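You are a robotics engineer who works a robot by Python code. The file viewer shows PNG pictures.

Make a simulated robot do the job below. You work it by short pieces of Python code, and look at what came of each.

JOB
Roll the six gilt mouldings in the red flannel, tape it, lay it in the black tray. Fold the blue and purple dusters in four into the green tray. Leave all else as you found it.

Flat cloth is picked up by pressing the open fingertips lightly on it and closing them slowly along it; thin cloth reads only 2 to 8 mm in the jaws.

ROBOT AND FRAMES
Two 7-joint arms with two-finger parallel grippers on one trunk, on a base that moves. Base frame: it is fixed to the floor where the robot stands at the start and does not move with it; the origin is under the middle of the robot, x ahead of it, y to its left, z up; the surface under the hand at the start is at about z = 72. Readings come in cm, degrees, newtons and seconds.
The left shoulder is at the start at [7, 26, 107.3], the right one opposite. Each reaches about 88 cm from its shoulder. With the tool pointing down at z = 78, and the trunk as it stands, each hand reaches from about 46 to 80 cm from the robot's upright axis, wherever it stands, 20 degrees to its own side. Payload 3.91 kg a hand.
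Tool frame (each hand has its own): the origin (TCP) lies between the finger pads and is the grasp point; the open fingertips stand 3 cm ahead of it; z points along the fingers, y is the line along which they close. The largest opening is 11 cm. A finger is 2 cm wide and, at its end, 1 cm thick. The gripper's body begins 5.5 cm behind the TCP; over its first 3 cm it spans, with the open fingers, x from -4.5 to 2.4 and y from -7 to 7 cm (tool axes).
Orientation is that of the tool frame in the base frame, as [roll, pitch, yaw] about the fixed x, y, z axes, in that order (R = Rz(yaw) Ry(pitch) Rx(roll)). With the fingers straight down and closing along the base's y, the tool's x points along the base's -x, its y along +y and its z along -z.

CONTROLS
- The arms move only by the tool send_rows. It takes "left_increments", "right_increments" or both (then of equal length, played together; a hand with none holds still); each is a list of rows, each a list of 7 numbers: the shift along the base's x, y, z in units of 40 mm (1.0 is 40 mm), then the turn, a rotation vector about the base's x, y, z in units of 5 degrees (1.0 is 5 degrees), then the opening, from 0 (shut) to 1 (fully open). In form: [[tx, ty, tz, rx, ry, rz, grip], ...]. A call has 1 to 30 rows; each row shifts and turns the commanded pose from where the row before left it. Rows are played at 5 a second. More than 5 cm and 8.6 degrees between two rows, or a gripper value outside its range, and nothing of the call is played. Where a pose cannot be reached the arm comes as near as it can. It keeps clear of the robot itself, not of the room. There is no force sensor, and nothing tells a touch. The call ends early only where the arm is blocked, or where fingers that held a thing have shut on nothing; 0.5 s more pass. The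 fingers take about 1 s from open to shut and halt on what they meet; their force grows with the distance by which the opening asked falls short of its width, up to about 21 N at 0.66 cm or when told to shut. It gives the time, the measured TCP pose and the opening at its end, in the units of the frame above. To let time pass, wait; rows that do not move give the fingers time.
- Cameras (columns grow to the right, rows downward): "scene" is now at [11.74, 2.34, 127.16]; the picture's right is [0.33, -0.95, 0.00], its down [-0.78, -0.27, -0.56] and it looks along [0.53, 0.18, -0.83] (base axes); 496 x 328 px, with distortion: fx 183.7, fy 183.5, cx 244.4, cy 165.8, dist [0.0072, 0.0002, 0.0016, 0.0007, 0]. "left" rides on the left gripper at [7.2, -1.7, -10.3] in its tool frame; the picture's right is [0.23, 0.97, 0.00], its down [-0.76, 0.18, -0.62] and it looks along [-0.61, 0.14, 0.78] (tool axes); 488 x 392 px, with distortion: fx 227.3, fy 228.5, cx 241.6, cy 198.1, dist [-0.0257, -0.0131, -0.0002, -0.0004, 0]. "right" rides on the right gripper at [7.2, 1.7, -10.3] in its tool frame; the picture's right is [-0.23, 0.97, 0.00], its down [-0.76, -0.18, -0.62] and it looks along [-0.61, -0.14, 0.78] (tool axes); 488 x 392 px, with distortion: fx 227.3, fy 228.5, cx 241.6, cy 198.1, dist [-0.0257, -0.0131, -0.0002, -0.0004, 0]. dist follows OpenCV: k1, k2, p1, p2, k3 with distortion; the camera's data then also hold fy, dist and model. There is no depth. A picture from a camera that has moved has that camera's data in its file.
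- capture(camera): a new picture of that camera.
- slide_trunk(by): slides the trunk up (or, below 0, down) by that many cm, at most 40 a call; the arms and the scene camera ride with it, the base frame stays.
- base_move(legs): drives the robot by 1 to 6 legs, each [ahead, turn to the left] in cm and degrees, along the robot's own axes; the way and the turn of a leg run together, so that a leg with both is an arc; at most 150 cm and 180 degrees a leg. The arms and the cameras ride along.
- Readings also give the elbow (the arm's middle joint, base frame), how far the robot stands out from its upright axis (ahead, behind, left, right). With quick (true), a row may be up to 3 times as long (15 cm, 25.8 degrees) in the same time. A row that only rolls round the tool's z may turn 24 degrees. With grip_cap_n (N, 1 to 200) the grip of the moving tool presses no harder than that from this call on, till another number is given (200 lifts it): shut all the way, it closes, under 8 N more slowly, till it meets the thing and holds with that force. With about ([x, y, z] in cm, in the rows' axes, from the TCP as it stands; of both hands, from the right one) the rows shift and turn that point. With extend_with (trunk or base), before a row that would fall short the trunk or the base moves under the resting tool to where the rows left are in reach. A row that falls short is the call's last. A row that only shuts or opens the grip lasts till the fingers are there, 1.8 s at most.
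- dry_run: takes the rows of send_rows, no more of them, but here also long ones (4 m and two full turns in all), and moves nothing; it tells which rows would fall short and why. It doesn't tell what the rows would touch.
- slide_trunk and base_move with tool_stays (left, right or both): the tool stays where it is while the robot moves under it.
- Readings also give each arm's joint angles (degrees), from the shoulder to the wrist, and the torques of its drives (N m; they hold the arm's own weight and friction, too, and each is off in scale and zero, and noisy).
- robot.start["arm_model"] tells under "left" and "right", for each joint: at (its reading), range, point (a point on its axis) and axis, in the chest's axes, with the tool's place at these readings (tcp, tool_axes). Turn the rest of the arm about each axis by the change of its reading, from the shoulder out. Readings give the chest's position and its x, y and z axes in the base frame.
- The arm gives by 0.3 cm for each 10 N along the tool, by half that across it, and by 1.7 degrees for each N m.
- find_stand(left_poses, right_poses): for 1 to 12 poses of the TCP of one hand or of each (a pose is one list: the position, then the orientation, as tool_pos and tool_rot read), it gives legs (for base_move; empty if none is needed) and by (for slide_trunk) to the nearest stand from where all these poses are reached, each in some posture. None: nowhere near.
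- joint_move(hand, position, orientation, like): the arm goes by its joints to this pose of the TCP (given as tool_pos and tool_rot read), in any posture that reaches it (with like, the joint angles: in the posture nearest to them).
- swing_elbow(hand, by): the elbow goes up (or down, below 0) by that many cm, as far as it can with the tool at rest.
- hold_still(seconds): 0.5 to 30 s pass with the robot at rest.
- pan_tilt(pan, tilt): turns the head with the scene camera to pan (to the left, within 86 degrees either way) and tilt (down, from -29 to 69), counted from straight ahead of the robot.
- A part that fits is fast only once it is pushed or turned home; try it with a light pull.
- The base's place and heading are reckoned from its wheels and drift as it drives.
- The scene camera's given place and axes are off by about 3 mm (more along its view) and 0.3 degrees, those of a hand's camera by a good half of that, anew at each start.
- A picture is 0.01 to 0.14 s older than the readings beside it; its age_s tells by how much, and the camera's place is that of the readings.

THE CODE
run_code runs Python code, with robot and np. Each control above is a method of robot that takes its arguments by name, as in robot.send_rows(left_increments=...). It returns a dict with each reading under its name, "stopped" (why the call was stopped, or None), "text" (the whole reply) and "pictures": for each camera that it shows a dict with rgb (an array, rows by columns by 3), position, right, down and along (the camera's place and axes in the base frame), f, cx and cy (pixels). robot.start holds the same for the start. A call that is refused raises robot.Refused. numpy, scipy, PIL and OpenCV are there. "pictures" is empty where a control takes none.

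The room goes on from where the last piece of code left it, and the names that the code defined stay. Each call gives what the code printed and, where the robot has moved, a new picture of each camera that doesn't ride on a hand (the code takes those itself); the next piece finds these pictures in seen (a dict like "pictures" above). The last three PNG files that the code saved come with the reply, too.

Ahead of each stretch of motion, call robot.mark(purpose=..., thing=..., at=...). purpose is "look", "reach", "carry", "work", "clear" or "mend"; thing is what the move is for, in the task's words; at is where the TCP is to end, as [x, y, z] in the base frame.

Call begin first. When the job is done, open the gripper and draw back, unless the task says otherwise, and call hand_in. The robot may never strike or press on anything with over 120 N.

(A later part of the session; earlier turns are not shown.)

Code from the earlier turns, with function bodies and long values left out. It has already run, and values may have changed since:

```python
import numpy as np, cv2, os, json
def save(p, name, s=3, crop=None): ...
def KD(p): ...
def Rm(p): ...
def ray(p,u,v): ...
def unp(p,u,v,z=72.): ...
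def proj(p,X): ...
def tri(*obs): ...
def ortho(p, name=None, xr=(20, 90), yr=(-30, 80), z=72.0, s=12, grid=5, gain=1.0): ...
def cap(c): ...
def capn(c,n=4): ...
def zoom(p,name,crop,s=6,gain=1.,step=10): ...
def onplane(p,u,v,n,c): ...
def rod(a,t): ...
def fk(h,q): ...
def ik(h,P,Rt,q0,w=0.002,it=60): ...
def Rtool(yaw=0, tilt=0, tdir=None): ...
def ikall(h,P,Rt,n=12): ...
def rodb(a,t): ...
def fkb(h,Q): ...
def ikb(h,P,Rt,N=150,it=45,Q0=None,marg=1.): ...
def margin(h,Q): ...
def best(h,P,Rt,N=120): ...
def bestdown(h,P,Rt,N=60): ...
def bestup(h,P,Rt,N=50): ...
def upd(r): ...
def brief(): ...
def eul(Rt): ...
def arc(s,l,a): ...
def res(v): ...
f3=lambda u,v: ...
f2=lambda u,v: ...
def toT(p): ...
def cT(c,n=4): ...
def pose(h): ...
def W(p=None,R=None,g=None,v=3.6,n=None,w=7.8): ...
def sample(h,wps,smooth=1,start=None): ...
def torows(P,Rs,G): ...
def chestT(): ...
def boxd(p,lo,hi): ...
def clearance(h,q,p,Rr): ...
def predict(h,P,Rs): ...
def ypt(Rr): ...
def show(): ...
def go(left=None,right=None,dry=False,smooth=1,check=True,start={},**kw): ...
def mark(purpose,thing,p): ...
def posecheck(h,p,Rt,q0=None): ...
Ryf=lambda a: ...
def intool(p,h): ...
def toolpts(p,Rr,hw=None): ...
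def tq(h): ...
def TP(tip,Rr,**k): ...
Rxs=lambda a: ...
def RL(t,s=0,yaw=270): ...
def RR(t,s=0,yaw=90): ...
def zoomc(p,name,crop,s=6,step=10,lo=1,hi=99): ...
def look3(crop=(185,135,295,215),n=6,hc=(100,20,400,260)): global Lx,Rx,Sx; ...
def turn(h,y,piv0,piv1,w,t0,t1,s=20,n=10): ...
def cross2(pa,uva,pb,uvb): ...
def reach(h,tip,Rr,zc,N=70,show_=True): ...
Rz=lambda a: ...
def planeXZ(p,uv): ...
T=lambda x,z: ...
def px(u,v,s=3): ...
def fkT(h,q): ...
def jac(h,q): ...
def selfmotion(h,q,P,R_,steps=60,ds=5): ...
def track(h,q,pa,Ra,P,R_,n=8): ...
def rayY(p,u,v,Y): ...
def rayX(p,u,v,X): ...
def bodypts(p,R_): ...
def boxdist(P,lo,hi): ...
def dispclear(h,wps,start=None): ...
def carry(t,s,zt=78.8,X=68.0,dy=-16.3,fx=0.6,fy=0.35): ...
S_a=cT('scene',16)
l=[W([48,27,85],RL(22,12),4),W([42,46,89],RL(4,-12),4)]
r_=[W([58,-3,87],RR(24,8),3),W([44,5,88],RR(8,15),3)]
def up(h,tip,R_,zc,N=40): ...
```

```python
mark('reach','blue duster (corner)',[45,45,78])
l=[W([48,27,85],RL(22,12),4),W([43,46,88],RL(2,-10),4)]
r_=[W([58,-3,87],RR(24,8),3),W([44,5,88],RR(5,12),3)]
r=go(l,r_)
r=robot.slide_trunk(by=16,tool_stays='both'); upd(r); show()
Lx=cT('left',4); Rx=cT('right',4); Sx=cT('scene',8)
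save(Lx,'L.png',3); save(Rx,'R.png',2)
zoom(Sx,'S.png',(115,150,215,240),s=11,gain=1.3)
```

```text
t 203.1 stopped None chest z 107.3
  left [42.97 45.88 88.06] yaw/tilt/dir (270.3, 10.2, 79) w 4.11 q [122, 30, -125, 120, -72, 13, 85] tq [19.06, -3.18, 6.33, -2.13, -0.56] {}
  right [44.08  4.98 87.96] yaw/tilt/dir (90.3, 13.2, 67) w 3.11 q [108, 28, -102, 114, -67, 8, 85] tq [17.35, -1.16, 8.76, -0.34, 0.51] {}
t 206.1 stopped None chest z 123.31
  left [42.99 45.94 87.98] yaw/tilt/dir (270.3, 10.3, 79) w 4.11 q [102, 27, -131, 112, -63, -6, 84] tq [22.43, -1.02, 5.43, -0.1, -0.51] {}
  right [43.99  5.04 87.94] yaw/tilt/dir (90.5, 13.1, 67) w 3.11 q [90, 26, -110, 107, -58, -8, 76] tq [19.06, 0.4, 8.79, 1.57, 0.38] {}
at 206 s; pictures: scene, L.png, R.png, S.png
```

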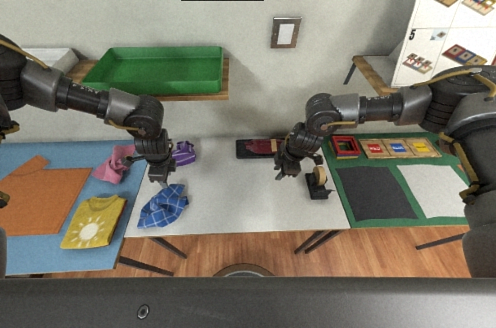

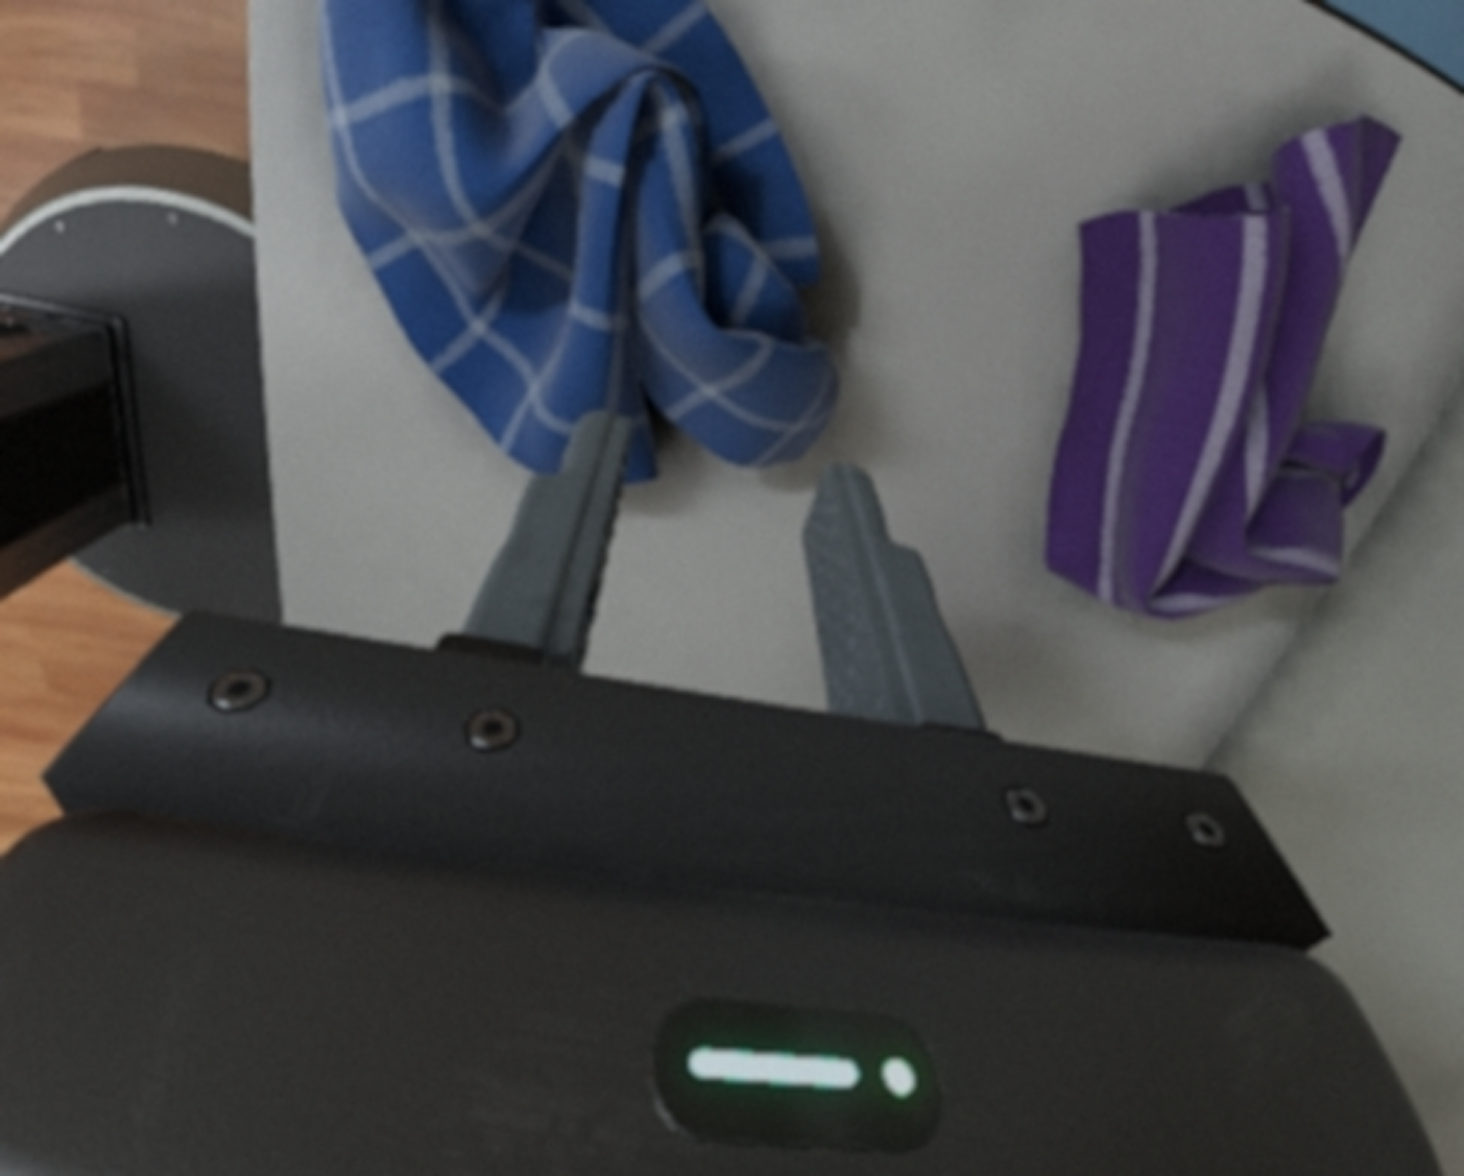

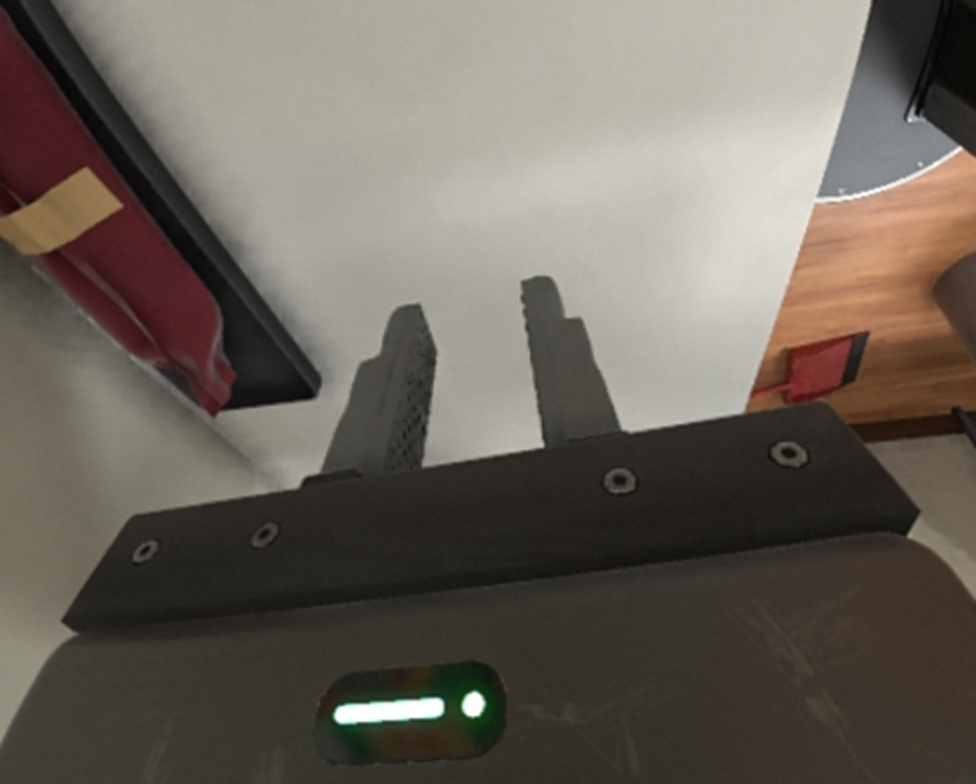

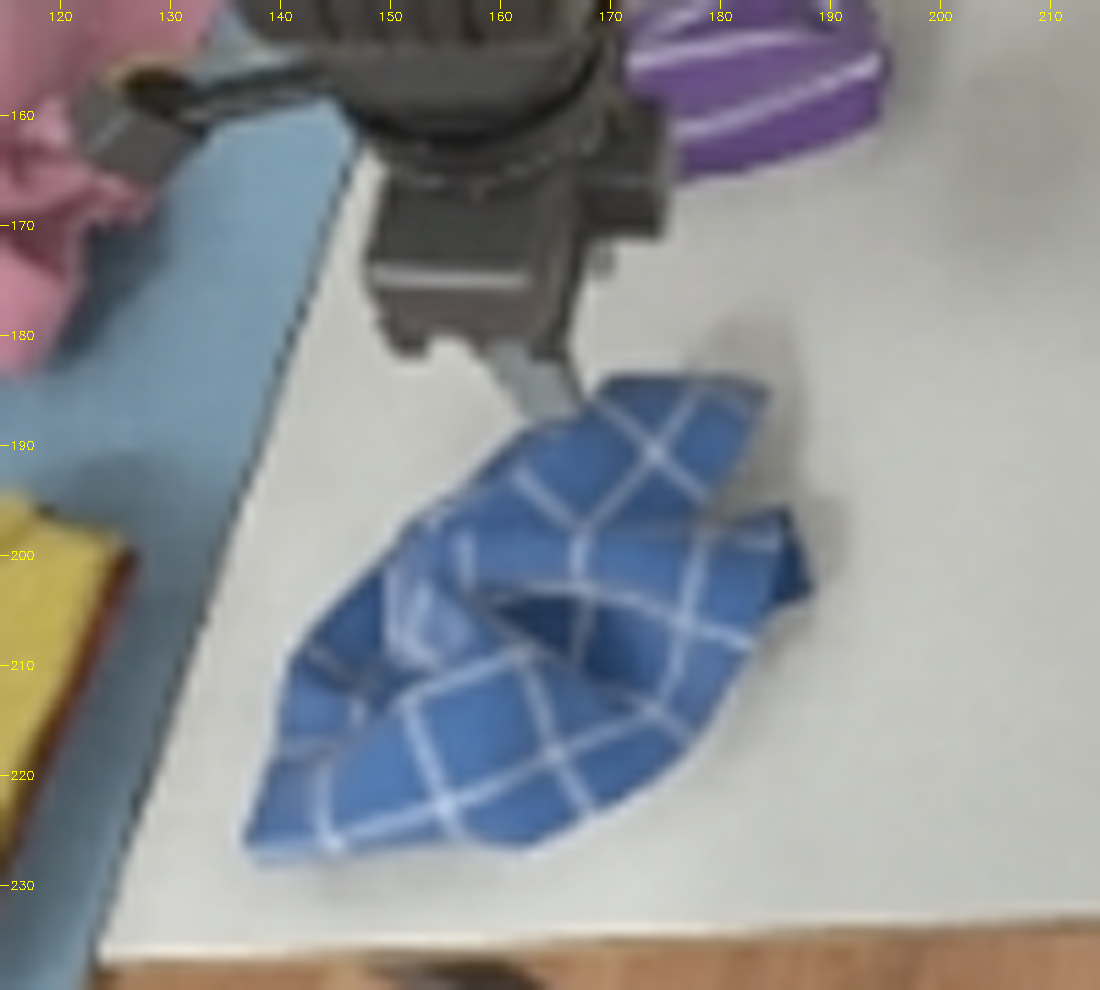

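```python
Lx=cT('left',16); L_b0=Lx; S_b0=Sx
zoom(Lx,'L.png',(95,0,295,175),s=7,gain=2.0)
zoom(Lx,'L2.png',(335,25,480,215),s=6,gain=2.0)
ortho(Lx,'O.png',xr=(26,54),yr=(36,64),z=73.0,s=40,grid=2,gain=2.0)
```

```text
at 206 s; pictures: L.png, L2.png, O.png
```

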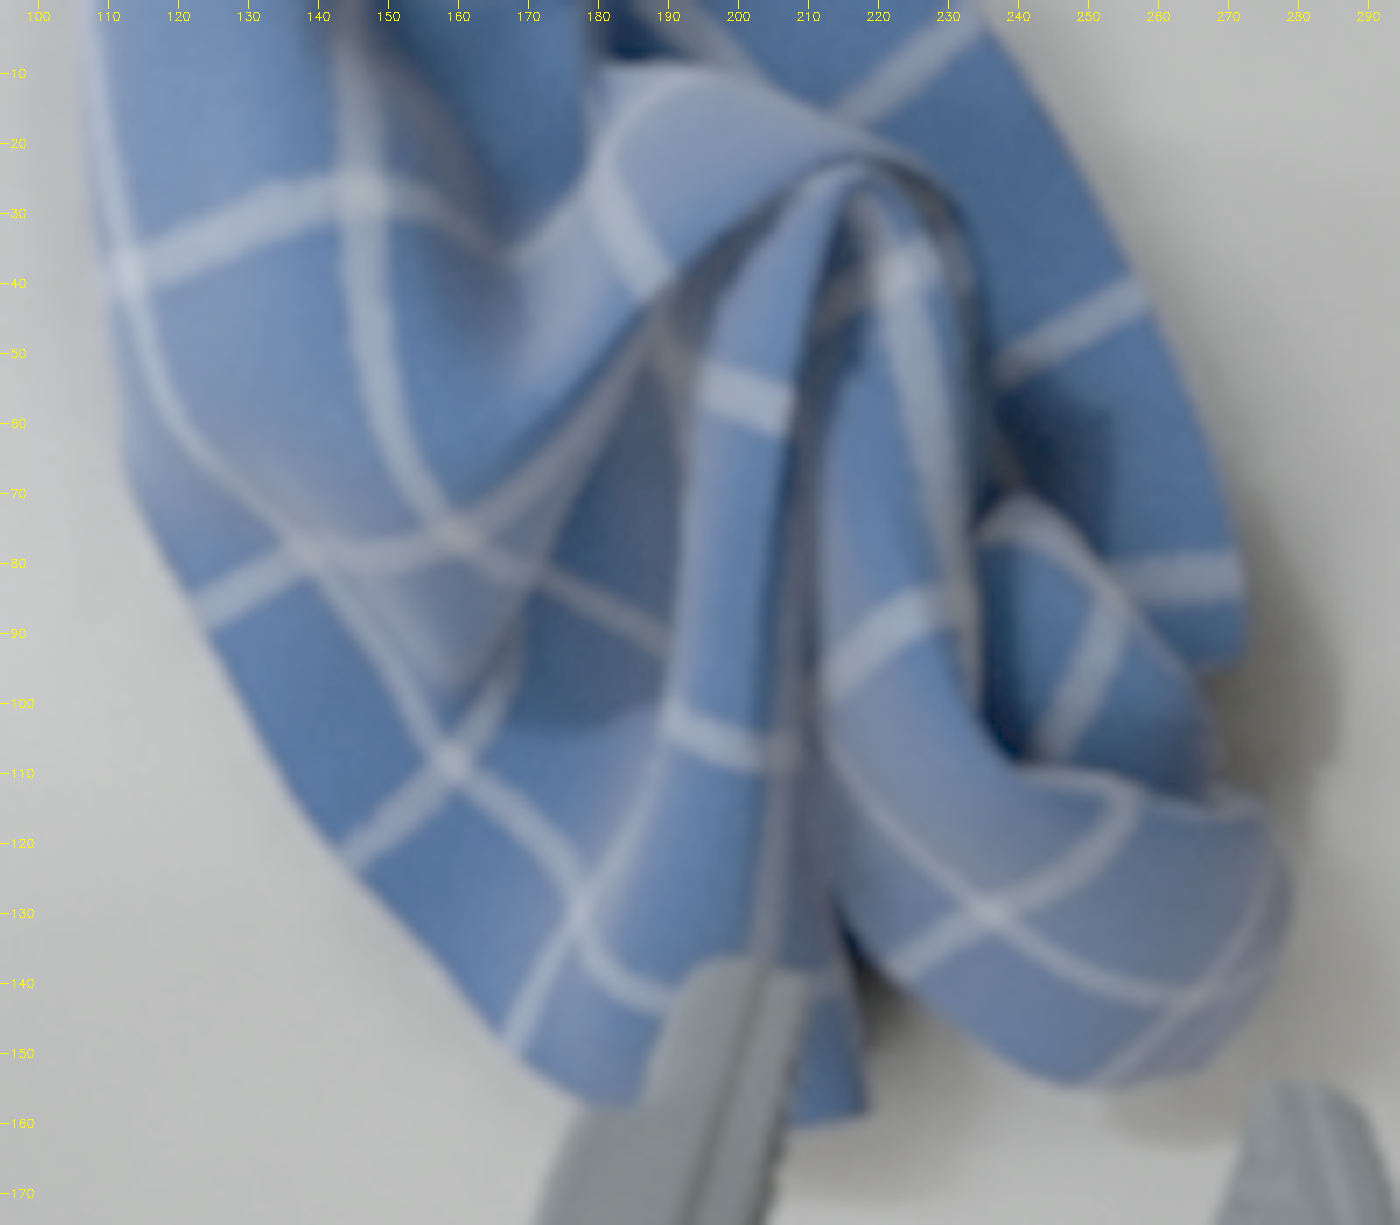

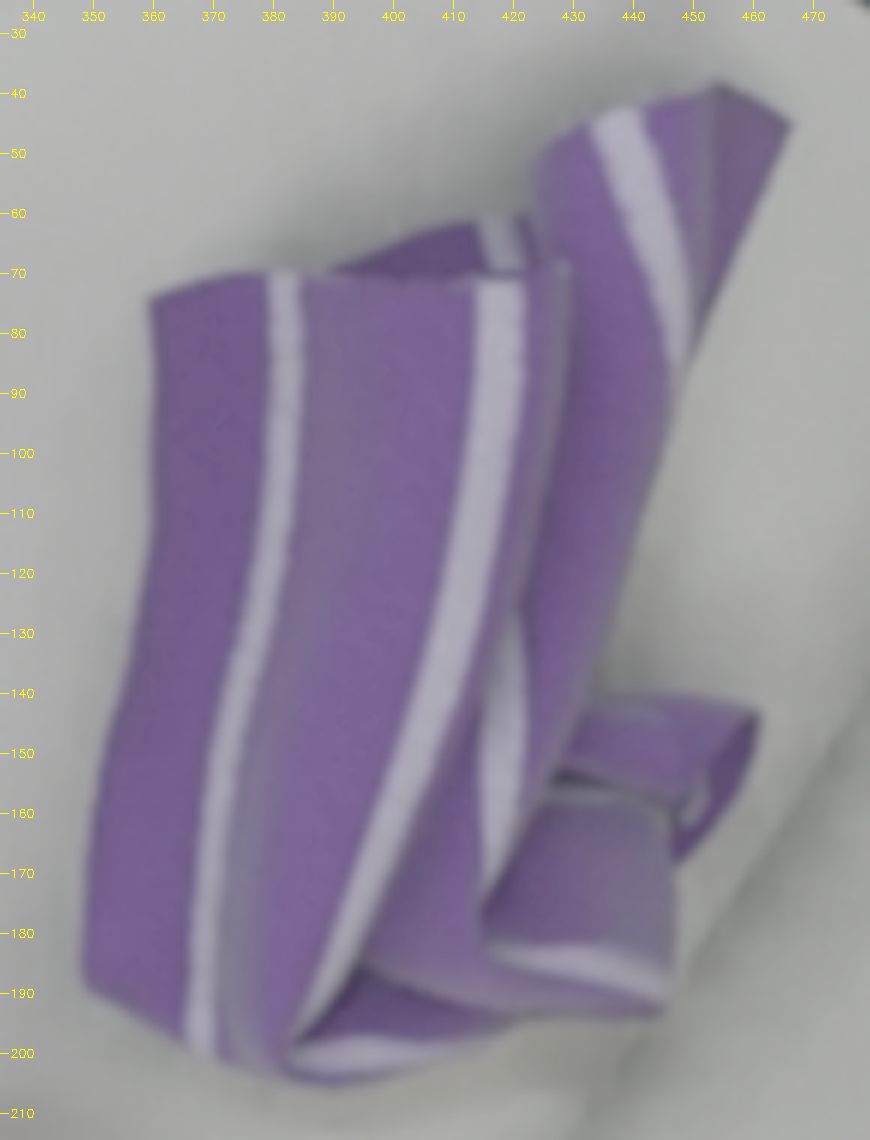

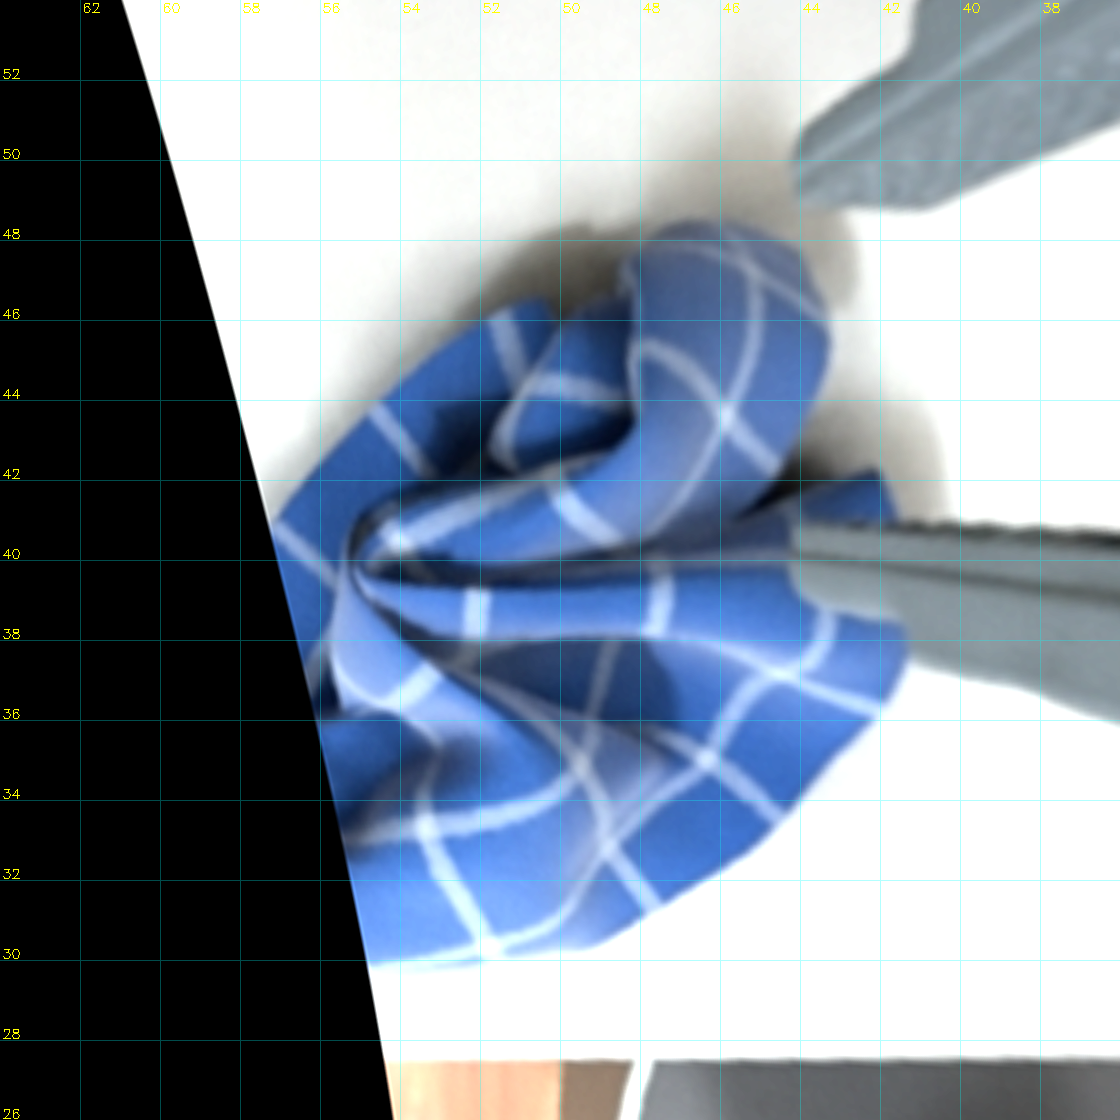

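```python
print('ridge line a',tri((L_b0,201,57),(S_b0,157,200)))
print('ridge line b',tri((L_b0,196,105),(S_b0,167.3,200)))
print('cross lobe',tri((L_b0,236,130),(S_b0,174,190.7)))
print('cross near',tri((L_b0,177,129),(S_b0,176.7,206.3)), tri((L_b0,159,109),(S_b0,174,214.5)),tri((L_b0,139,78.5),(S_b0,164.7,218)))
print('purple corner',tri((L_b0,359.3,74.3),(S_a,149,148.3)), tri((L_b0,382,69.5),(S_a,147.3,143)), tri((L_b0,418,71),(S_a,144,134.3)))
print('purple 2',tri((L_b0,466,45),(S_a,141.5,128.3)),tri((L_b0,454,38),(S_a,137.7,131.7)))
```

```text
ridge line a (array([38.88, 52.1 , 77.22]), [0.24, 0.24])
ridge line b (array([38.93, 48.25, 76.91]), [0.27, 0.27])
cross lobe (array([43.09, 46.66, 76.49]), [0.18, 0.18])
cross near (array([37.16, 45.08, 74.5 ]), [0.21, 0.21]) (array([34.69, 46.32, 72.31]), [0.25, 0.25]) (array([32.9 , 49.07, 73.67]), [0.27, 0.27])
purple corner (array([55.06, 54.53, 73.07]), [0.15, 0.15]) (array([56.99, 55.42, 73.86]), [0.02, 0.02]) (array([58.63, 55.77, 76.96]), [0.02, 0.02])
purple 2 (array([66.3 , 60.71, 72.92]), [0.0, 0.0]) (array([62.18, 59.98, 75.17]), [0.16, 0.16])
at 206 s; pictures: none, as the robot has not moved
```

```python
mark('reach','blue duster (pleat)',[40,50,77.3])
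Rg=RL(0,0)
g0=np.array([40.0,50.0,74.3])
l=[TP(g0+[0,0,5],Rg,g=6.5),TP(g0,Rg,g=6.5,v=2)]
l2=[TP([40.5,48,88],RL(0,8),g=0,v=3),TP([42,30,114],RL(0,30),g=0,v=3.2)]
go(l+l2,None,dry=True)
r=go(l,None)
r=go([TP(g0,Rg,g=0,n=5)],None)
```

```text
rows {'left': 21}
 pred left err 0.0 margin 13 {'shelfL': 5.7, 'tray': 6.9} q [125, 39, -108, 119, -48, 28, 95]
every row is in reach
t 207.9 stopped None chest z 123.31
  left [40.07 50.02 77.29] yaw/tilt/dir (270.2, 0.4, 147) w 6.51 q [83, 41, -123, 105, -54, -14, 63] tq [20.05, 1.08, 6.31, 1.19, -0.16] {}
  right [44.01  5.05 88.  ] yaw/tilt/dir (90.5, 13.1, 67) w 3.11 q [90, 26, -110, 107, -58, -8, 76] tq [18.58, -0.58, 8.38, 1.55, 0.46] {}
t 209.3 stopped None chest z 123.31
  left [39.97 49.97 77.35] yaw/tilt/dir (269.8, 0.3, -72) w 0.55 q [83, 42, -123, 105, -54, -15, 62] tq [19.28, 0.34, 5.33, 0.79, -0.12] {}
  right [43.99  5.04 88.  ] yaw/tilt/dir (90.5, 13.1, 67) w 3.11 q [90, 26, -110, 107, -58, -8, 76] tq [19.02, -0.18, 8.61, 1.24, 0.48] {}
at 209 s; pictures: scene
```

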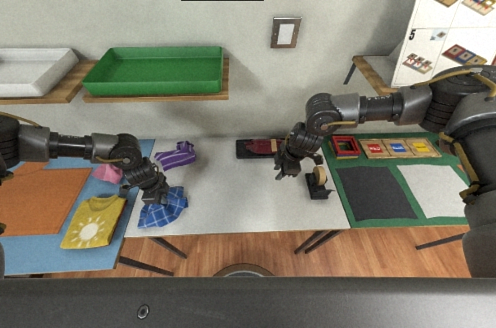

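```python
mark('work','blue duster (lift to free its corners)',[42,31.5,116.6])
r_=[W([44,5,88],RR(5,12),3,n=4),W([42,7,91],RR(0,58),6,n=10)]
go(l2,r_,dry=True)
r=go(l2,r_)
Rx=cT('right',4); Sx=cT('scene',6); Lx=cT('left',3)
save(Lx,'L.png',2); save(Rx,'R.png',2)
zoom(Sx,'S.png',(140,50,300,230),s=6,gain=1.3)
```

```text
rows {'left': 15, 'right': 14}
 pred left err 0.0 margin 20 {'shelfL': 6.5, 'tray': 7.6} q [118, 40, -96, 118, -57, 27, 93]
 pred right err 0.0 margin 26 {} q [72, 46, -100, 106, -24, 17, 55]
every row is in reach
t 213.2 stopped None chest z 123.3
  left [ 41.95  31.44 116.59] yaw/tilt/dir (270.1, 29.9, -90) w 0.52 q [119, 40, -97, 118, -57, 27, 94] tq [19.22, -3.12, 7.82, -2.45, 0.83] {}
  right [42.07  6.98 91.06] yaw/tilt/dir (89.8, 57.7, 90) w 5.99 q [72, 46, -100, 106, -24, 17, 56] tq [15.96, 1.6, 8.91, 3.36, 1.5] {}
at 214 s; pictures: scene, L.png, R.png, S.png
```

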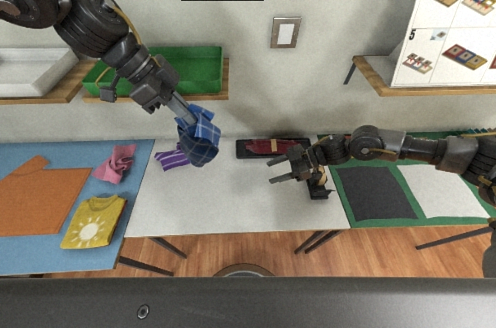

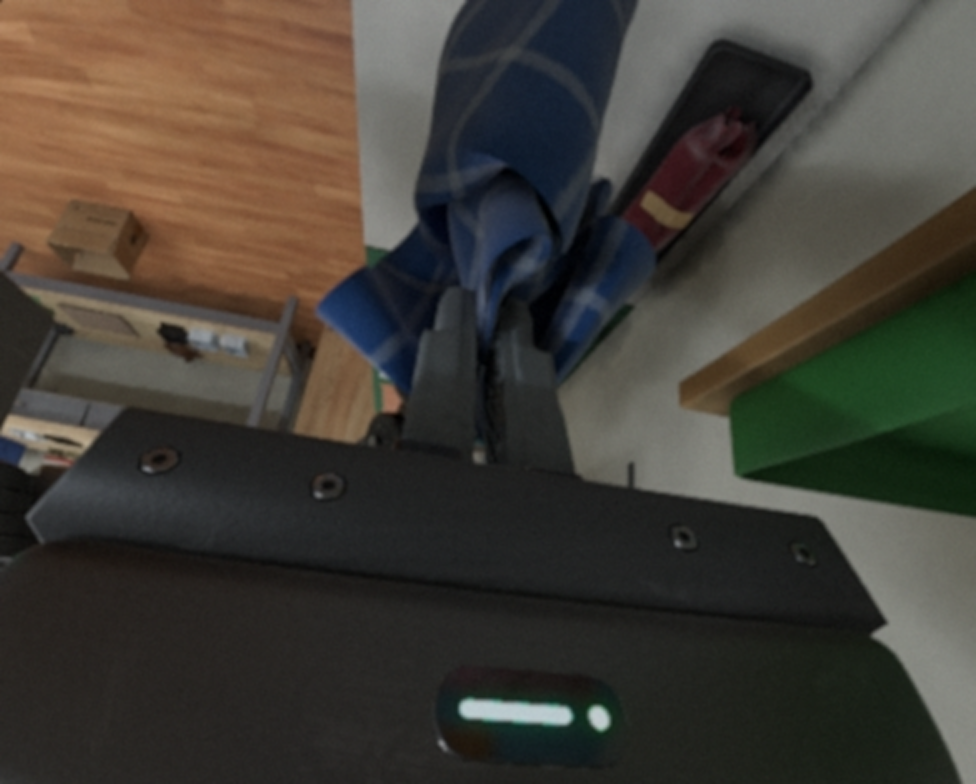

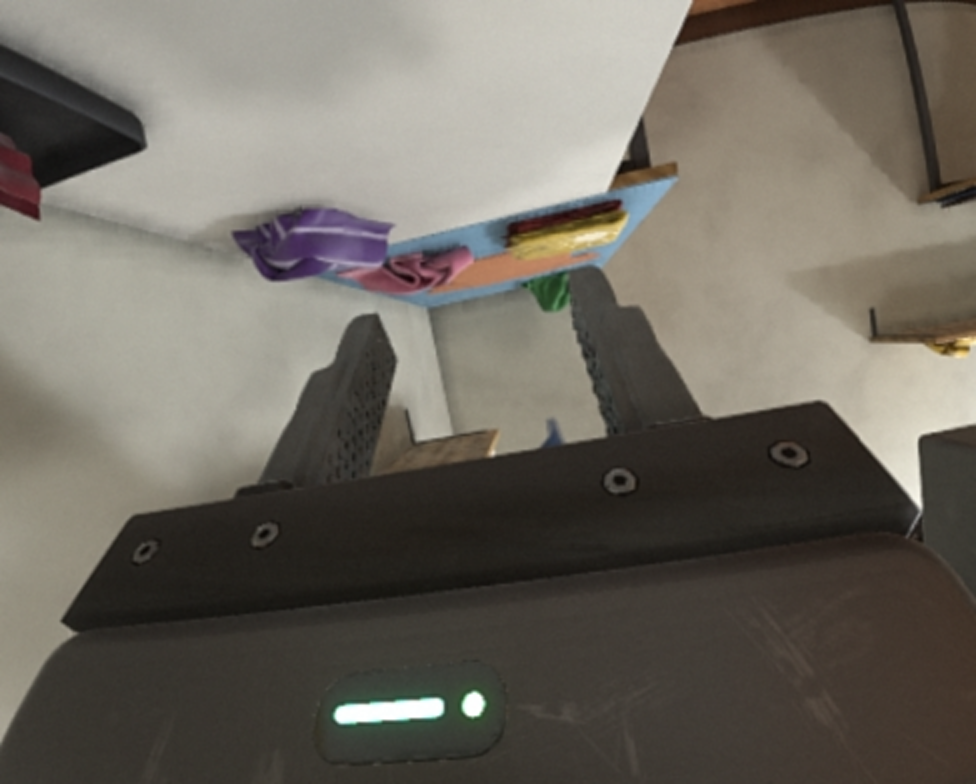

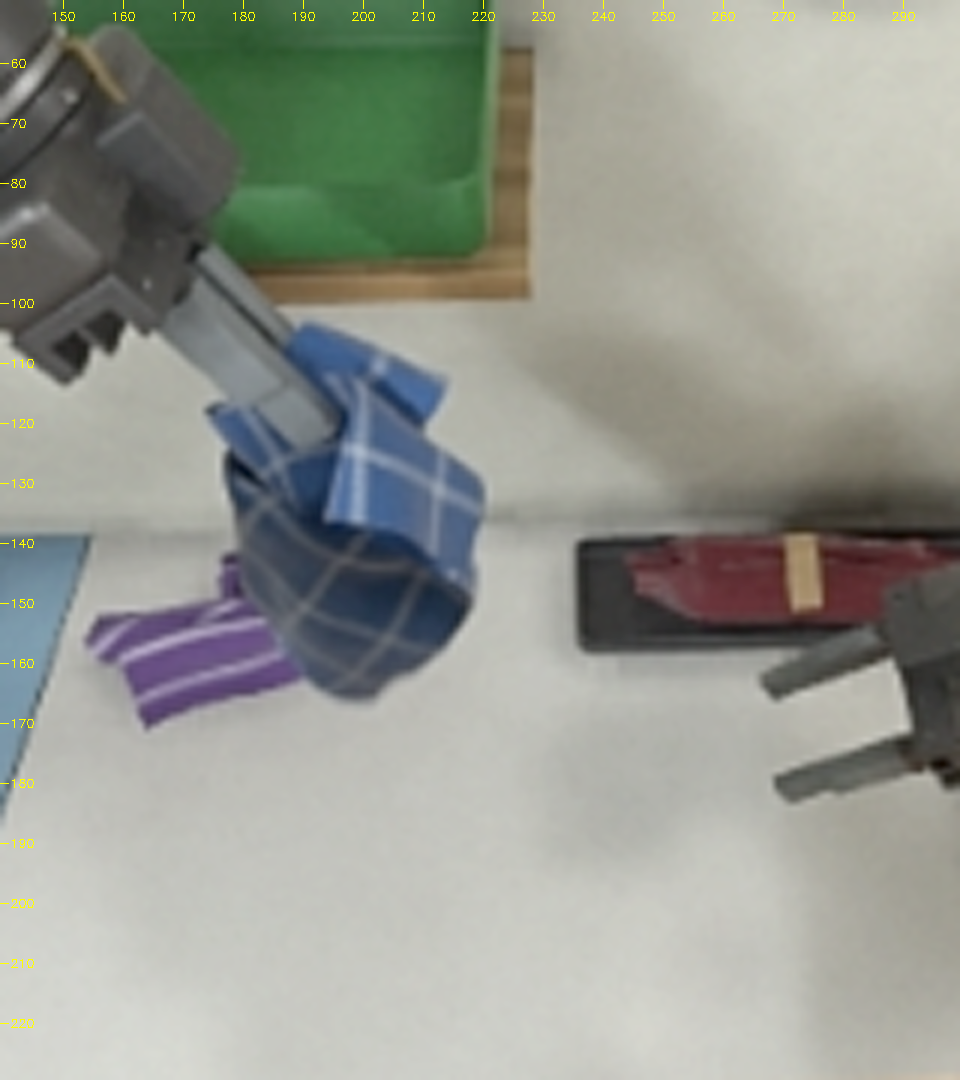

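```python
Sx=cT('scene',16)
zoom(Sx,'S.png',(168,95,232,175),s=14,gain=1.6,step=5)
zoom(Rx,'R.png',(250,190,310,240),s=10,gain=1.3,step=5)
print(tri((Rx,275,209),(Sx,200,166)))
for Y in (26,28,30,32,34): print(rayY(Rx,275,209,Y).round(1), np.round(proj(Sx,rayY(Rx,275,209,Y)),1))
print(tri((Lx,159,156),(Sx,194,136.5)), tri((Lx,327,131),(Sx,190,103.5)))
```

```text
(array([40.58, 32.01, 96.8 ]), [0.15, 0.15])
[40.6 26.  95.9] [[219.8 166.5]]
[40.7 28.  96.2] [[213.3 166. ]]
[40.7 30.  96.5] [[206.7 165.5]]
[40.7 32.  96.9] [[200.1 165. ]]
[40.7 34.  97.2] [[193.3 164.5]]
(array([ 36.45,  29.32, 114.21]), [0.38, 0.38]) (array([ 47.4 ,  32.32, 113.08]), [1.1, 1.1])
at 217 s; pictures: S.png, R.png
```

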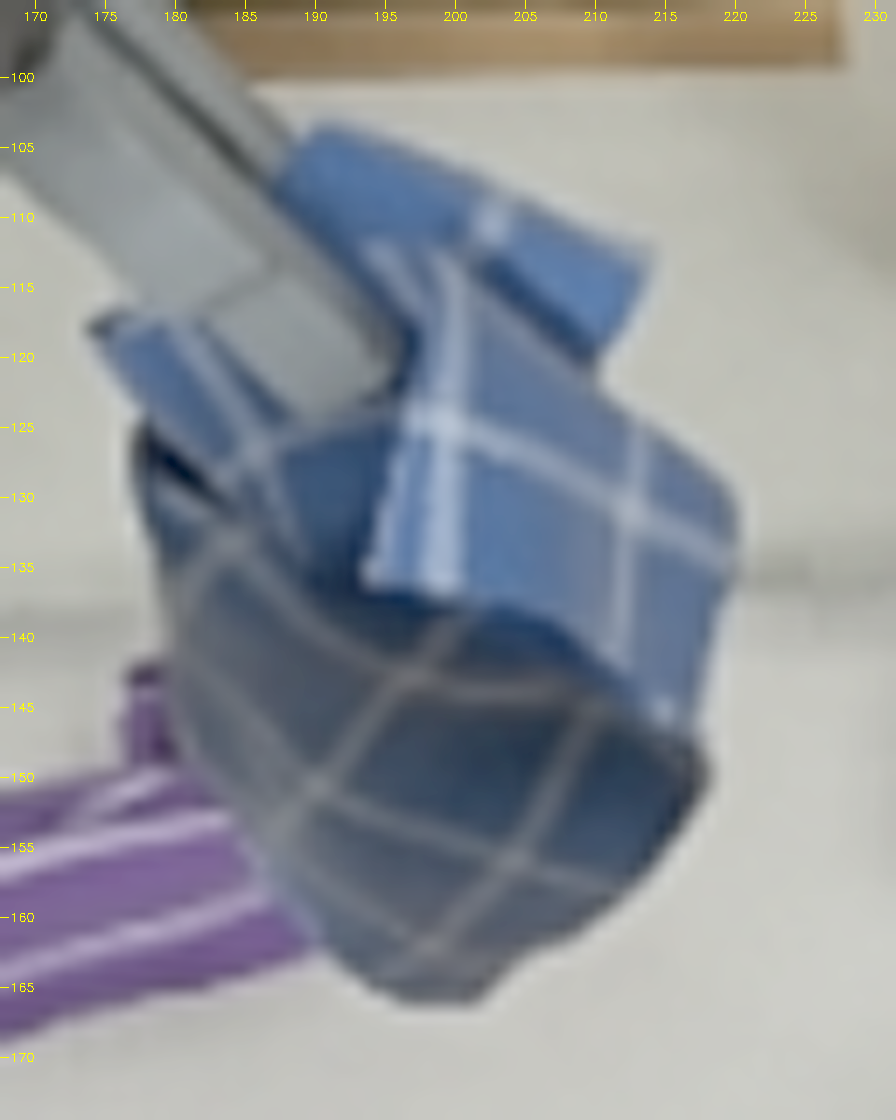

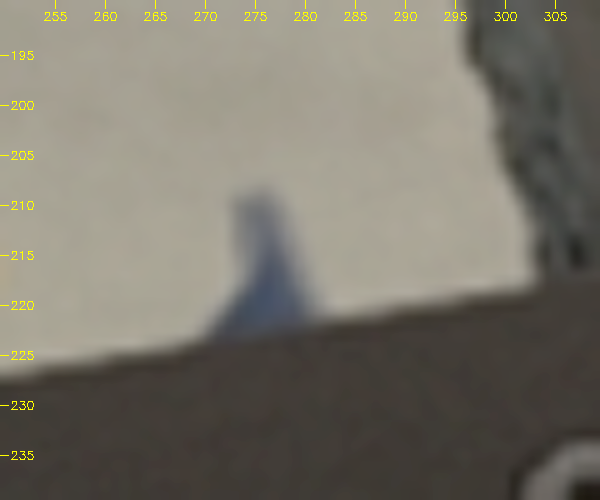

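```python
mark('reach','blue duster (hanging corner)',[40.6,30.3,97.6])
r_=[TP([41,21,94.5],RR(0,105),g=5)]
go(None,r_+[TP([40.6,33,98.5],RR(0,110),g=5)],dry=True)
r=go(None,r_)
Rx=cT('right',6); Sx=cT('scene',8)
save(Rx,'R.png',3)
zoom(Sx,'S.png',(168,95,260,190),s=11,gain=1.6,step=5)
```

```text
rows {'right': 11}
 pred right err 0.0 margin 37 {} q [45, 17, -85, 87, 10, 34, 52]
every row is in reach
t 218.7 stopped None chest z 123.36
  left [ 41.97  31.47 116.56] yaw/tilt/dir (270.1, 29.9, -90) w 0.52 q [119, 40, -98, 118, -57, 27, 94] tq [18.98, -2.99, 7.75, -2.45, 0.93] {}
  right [40.99 18.08 93.69] yaw/tilt/dir (90.5, 105.3, 90) w 5.11 q [45, 32, -86, 90, 9, 43, 52] tq [14.34, 2.06, 7.96, 5.96, 1.54] {}
at 220 s; pictures: scene, R.png, S.png
```

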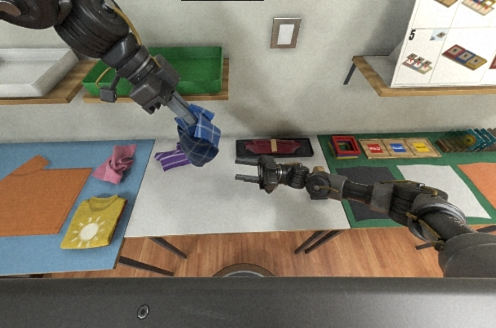

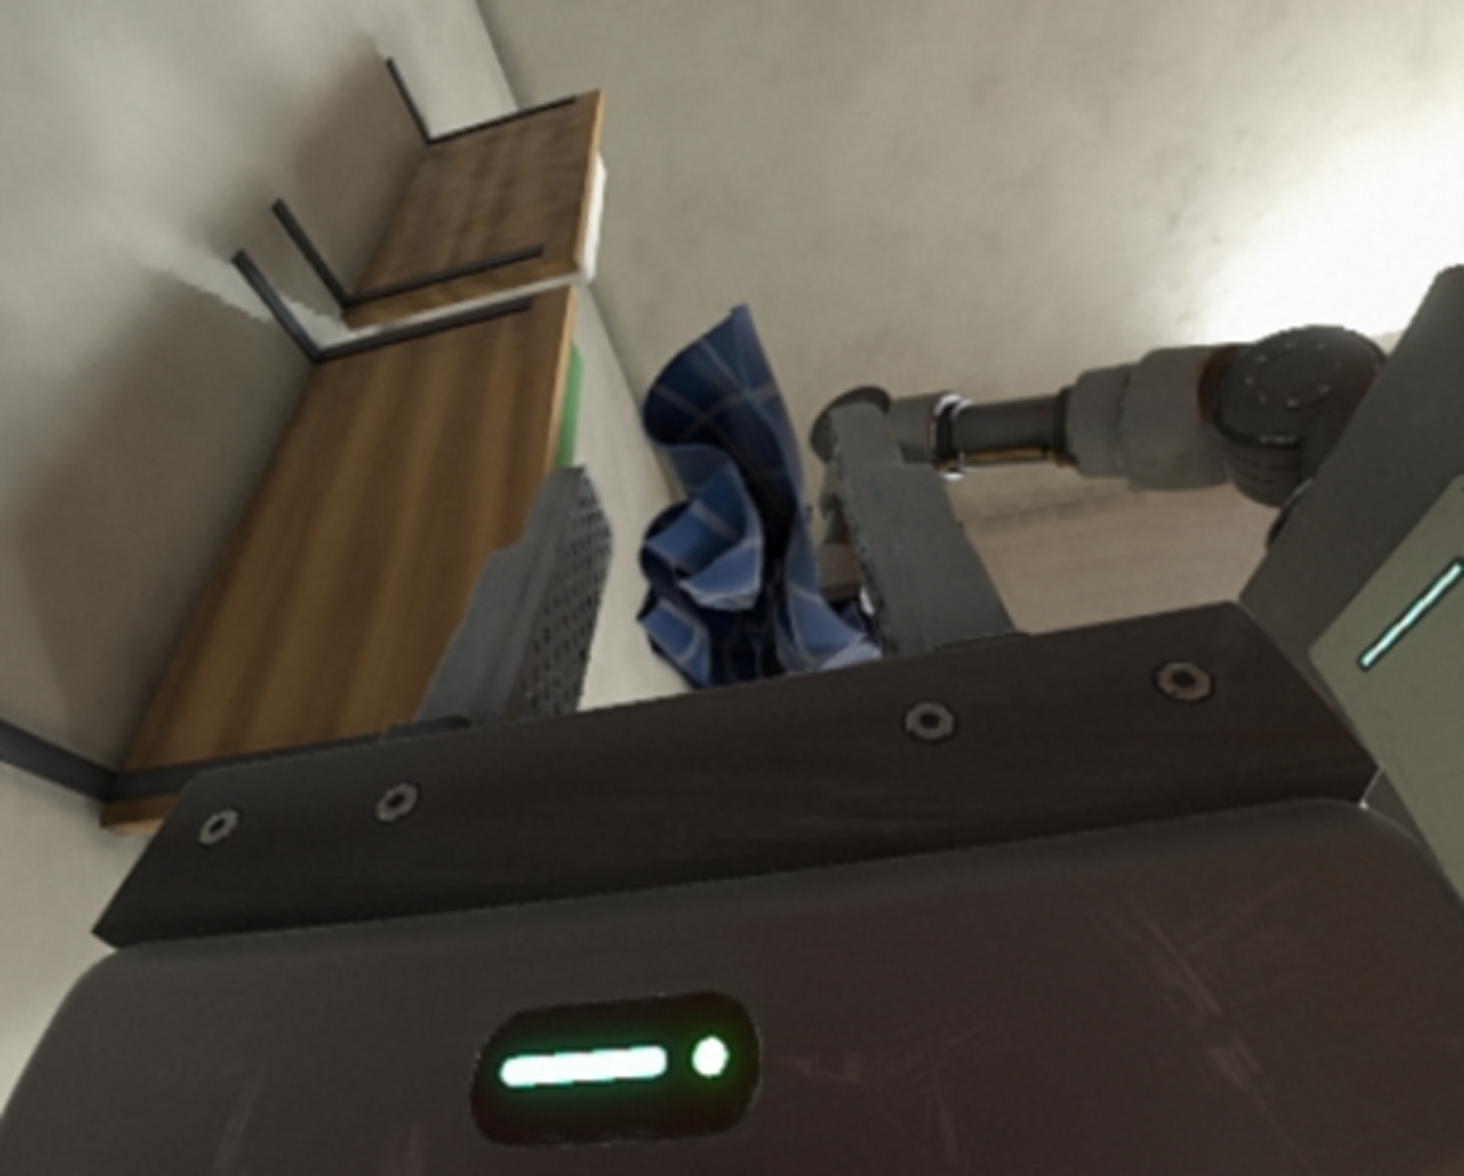

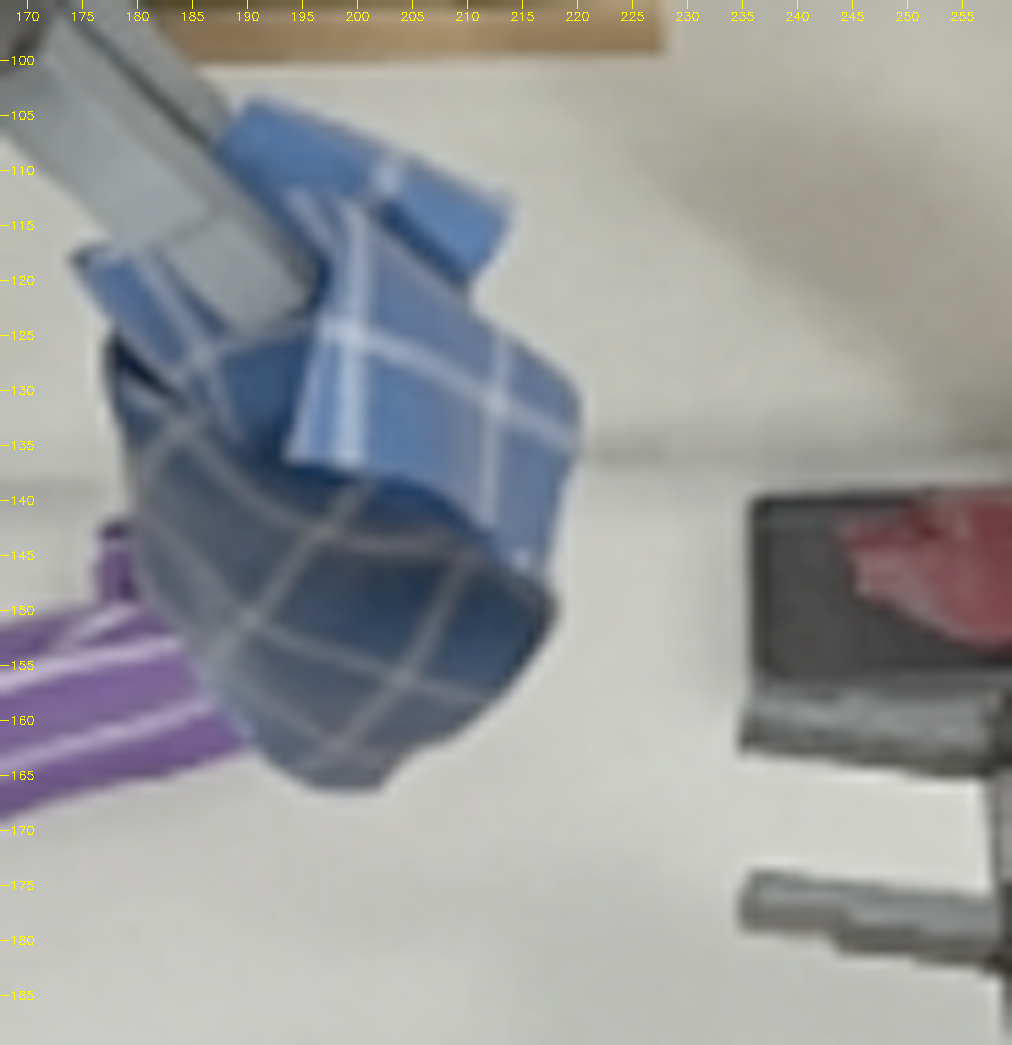

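```python
Rx=cT('right',16); Sx=cT('scene',16)
zoom(Rx,'R.png',(200,90,305,235),s=8,gain=2.3,step=10)
zoom(Sx,'S.png',(175,135,225,172),s=22,gain=1.8,step=5)
print(tri((Rx,247,101.5),(Sx,201.5,166)),tri((Rx,244,103),(Sx,196,166)))
for (u,v) in ((247,101.5),(243,103),(257,128),(265,158),(232,112),(214,134)):
    print((u,v),[ (Y,rayY(Rx,u,v,Y).round(1).tolist(),np.round(proj(Sx,rayY(Rx,u,v,Y))[0],0).tolist()) for Y in (27,30,33,36)])
```

```text
(array([40.35, 31.56, 96.82]), [0.05, 0.05]) (array([40.43, 32.99, 97.48]), [0.36, 0.36])
(247, 101.5) [(27, [40.1, 27.0, 94.1], [217.0, 171.0]), (30, [40.2, 30.0, 95.9], [207.0, 168.0]), (33, [40.4, 33.0, 97.6], [196.0, 165.0]), (36, [40.5, 36.0, 99.4], [185.0, 161.0])]
(243, 103) [(27, [40.5, 27.0, 94.1], [217.0, 170.0]), (30, [40.6, 30.0, 95.9], [207.0, 167.0]), (33, [40.8, 33.0, 97.7], [196.0, 163.0]), (36, [41.0, 36.0, 99.5], [185.0, 160.0])]
(257, 128) [(27, [39.7, 27.0, 96.8], [216.0, 167.0]), (30, [39.8, 30.0, 99.1], [205.0, 163.0]), (33, [39.9, 33.0, 101.3], [193.0, 159.0]), (36, [39.9, 36.0, 103.6], [181.0, 154.0])]
(265, 158) [(27, [39.5, 27.0, 100.7], [214.0, 160.0]), (30, [39.5, 30.0, 103.6], [202.0, 154.0]), (33, [39.6, 33.0, 106.5], [189.0, 148.0]), (36, [39.6, 36.0, 109.4], [174.0, 140.0])]
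(232, 112) [(27, [41.5, 27.0, 94.7], [217.0, 167.0]), (30, [41.9, 30.0, 96.6], [207.0, 162.0]), (33, [42.3, 33.0, 98.5], [196.0, 158.0]), (36, [42.7, 36.0, 100.4], [185.0, 154.0])]
(214, 134) [(27, [43.7, 27.0, 96.5], [217.0, 158.0]), (30, [44.4, 30.0, 98.6], [207.0, 152.0]), (33, [45.2, 33.0, 100.8], [196.0, 146.0]), (36, [45.9, 36.0, 103.0], [184.0, 139.0])]
at 220 s; pictures: R.png, S.png
```

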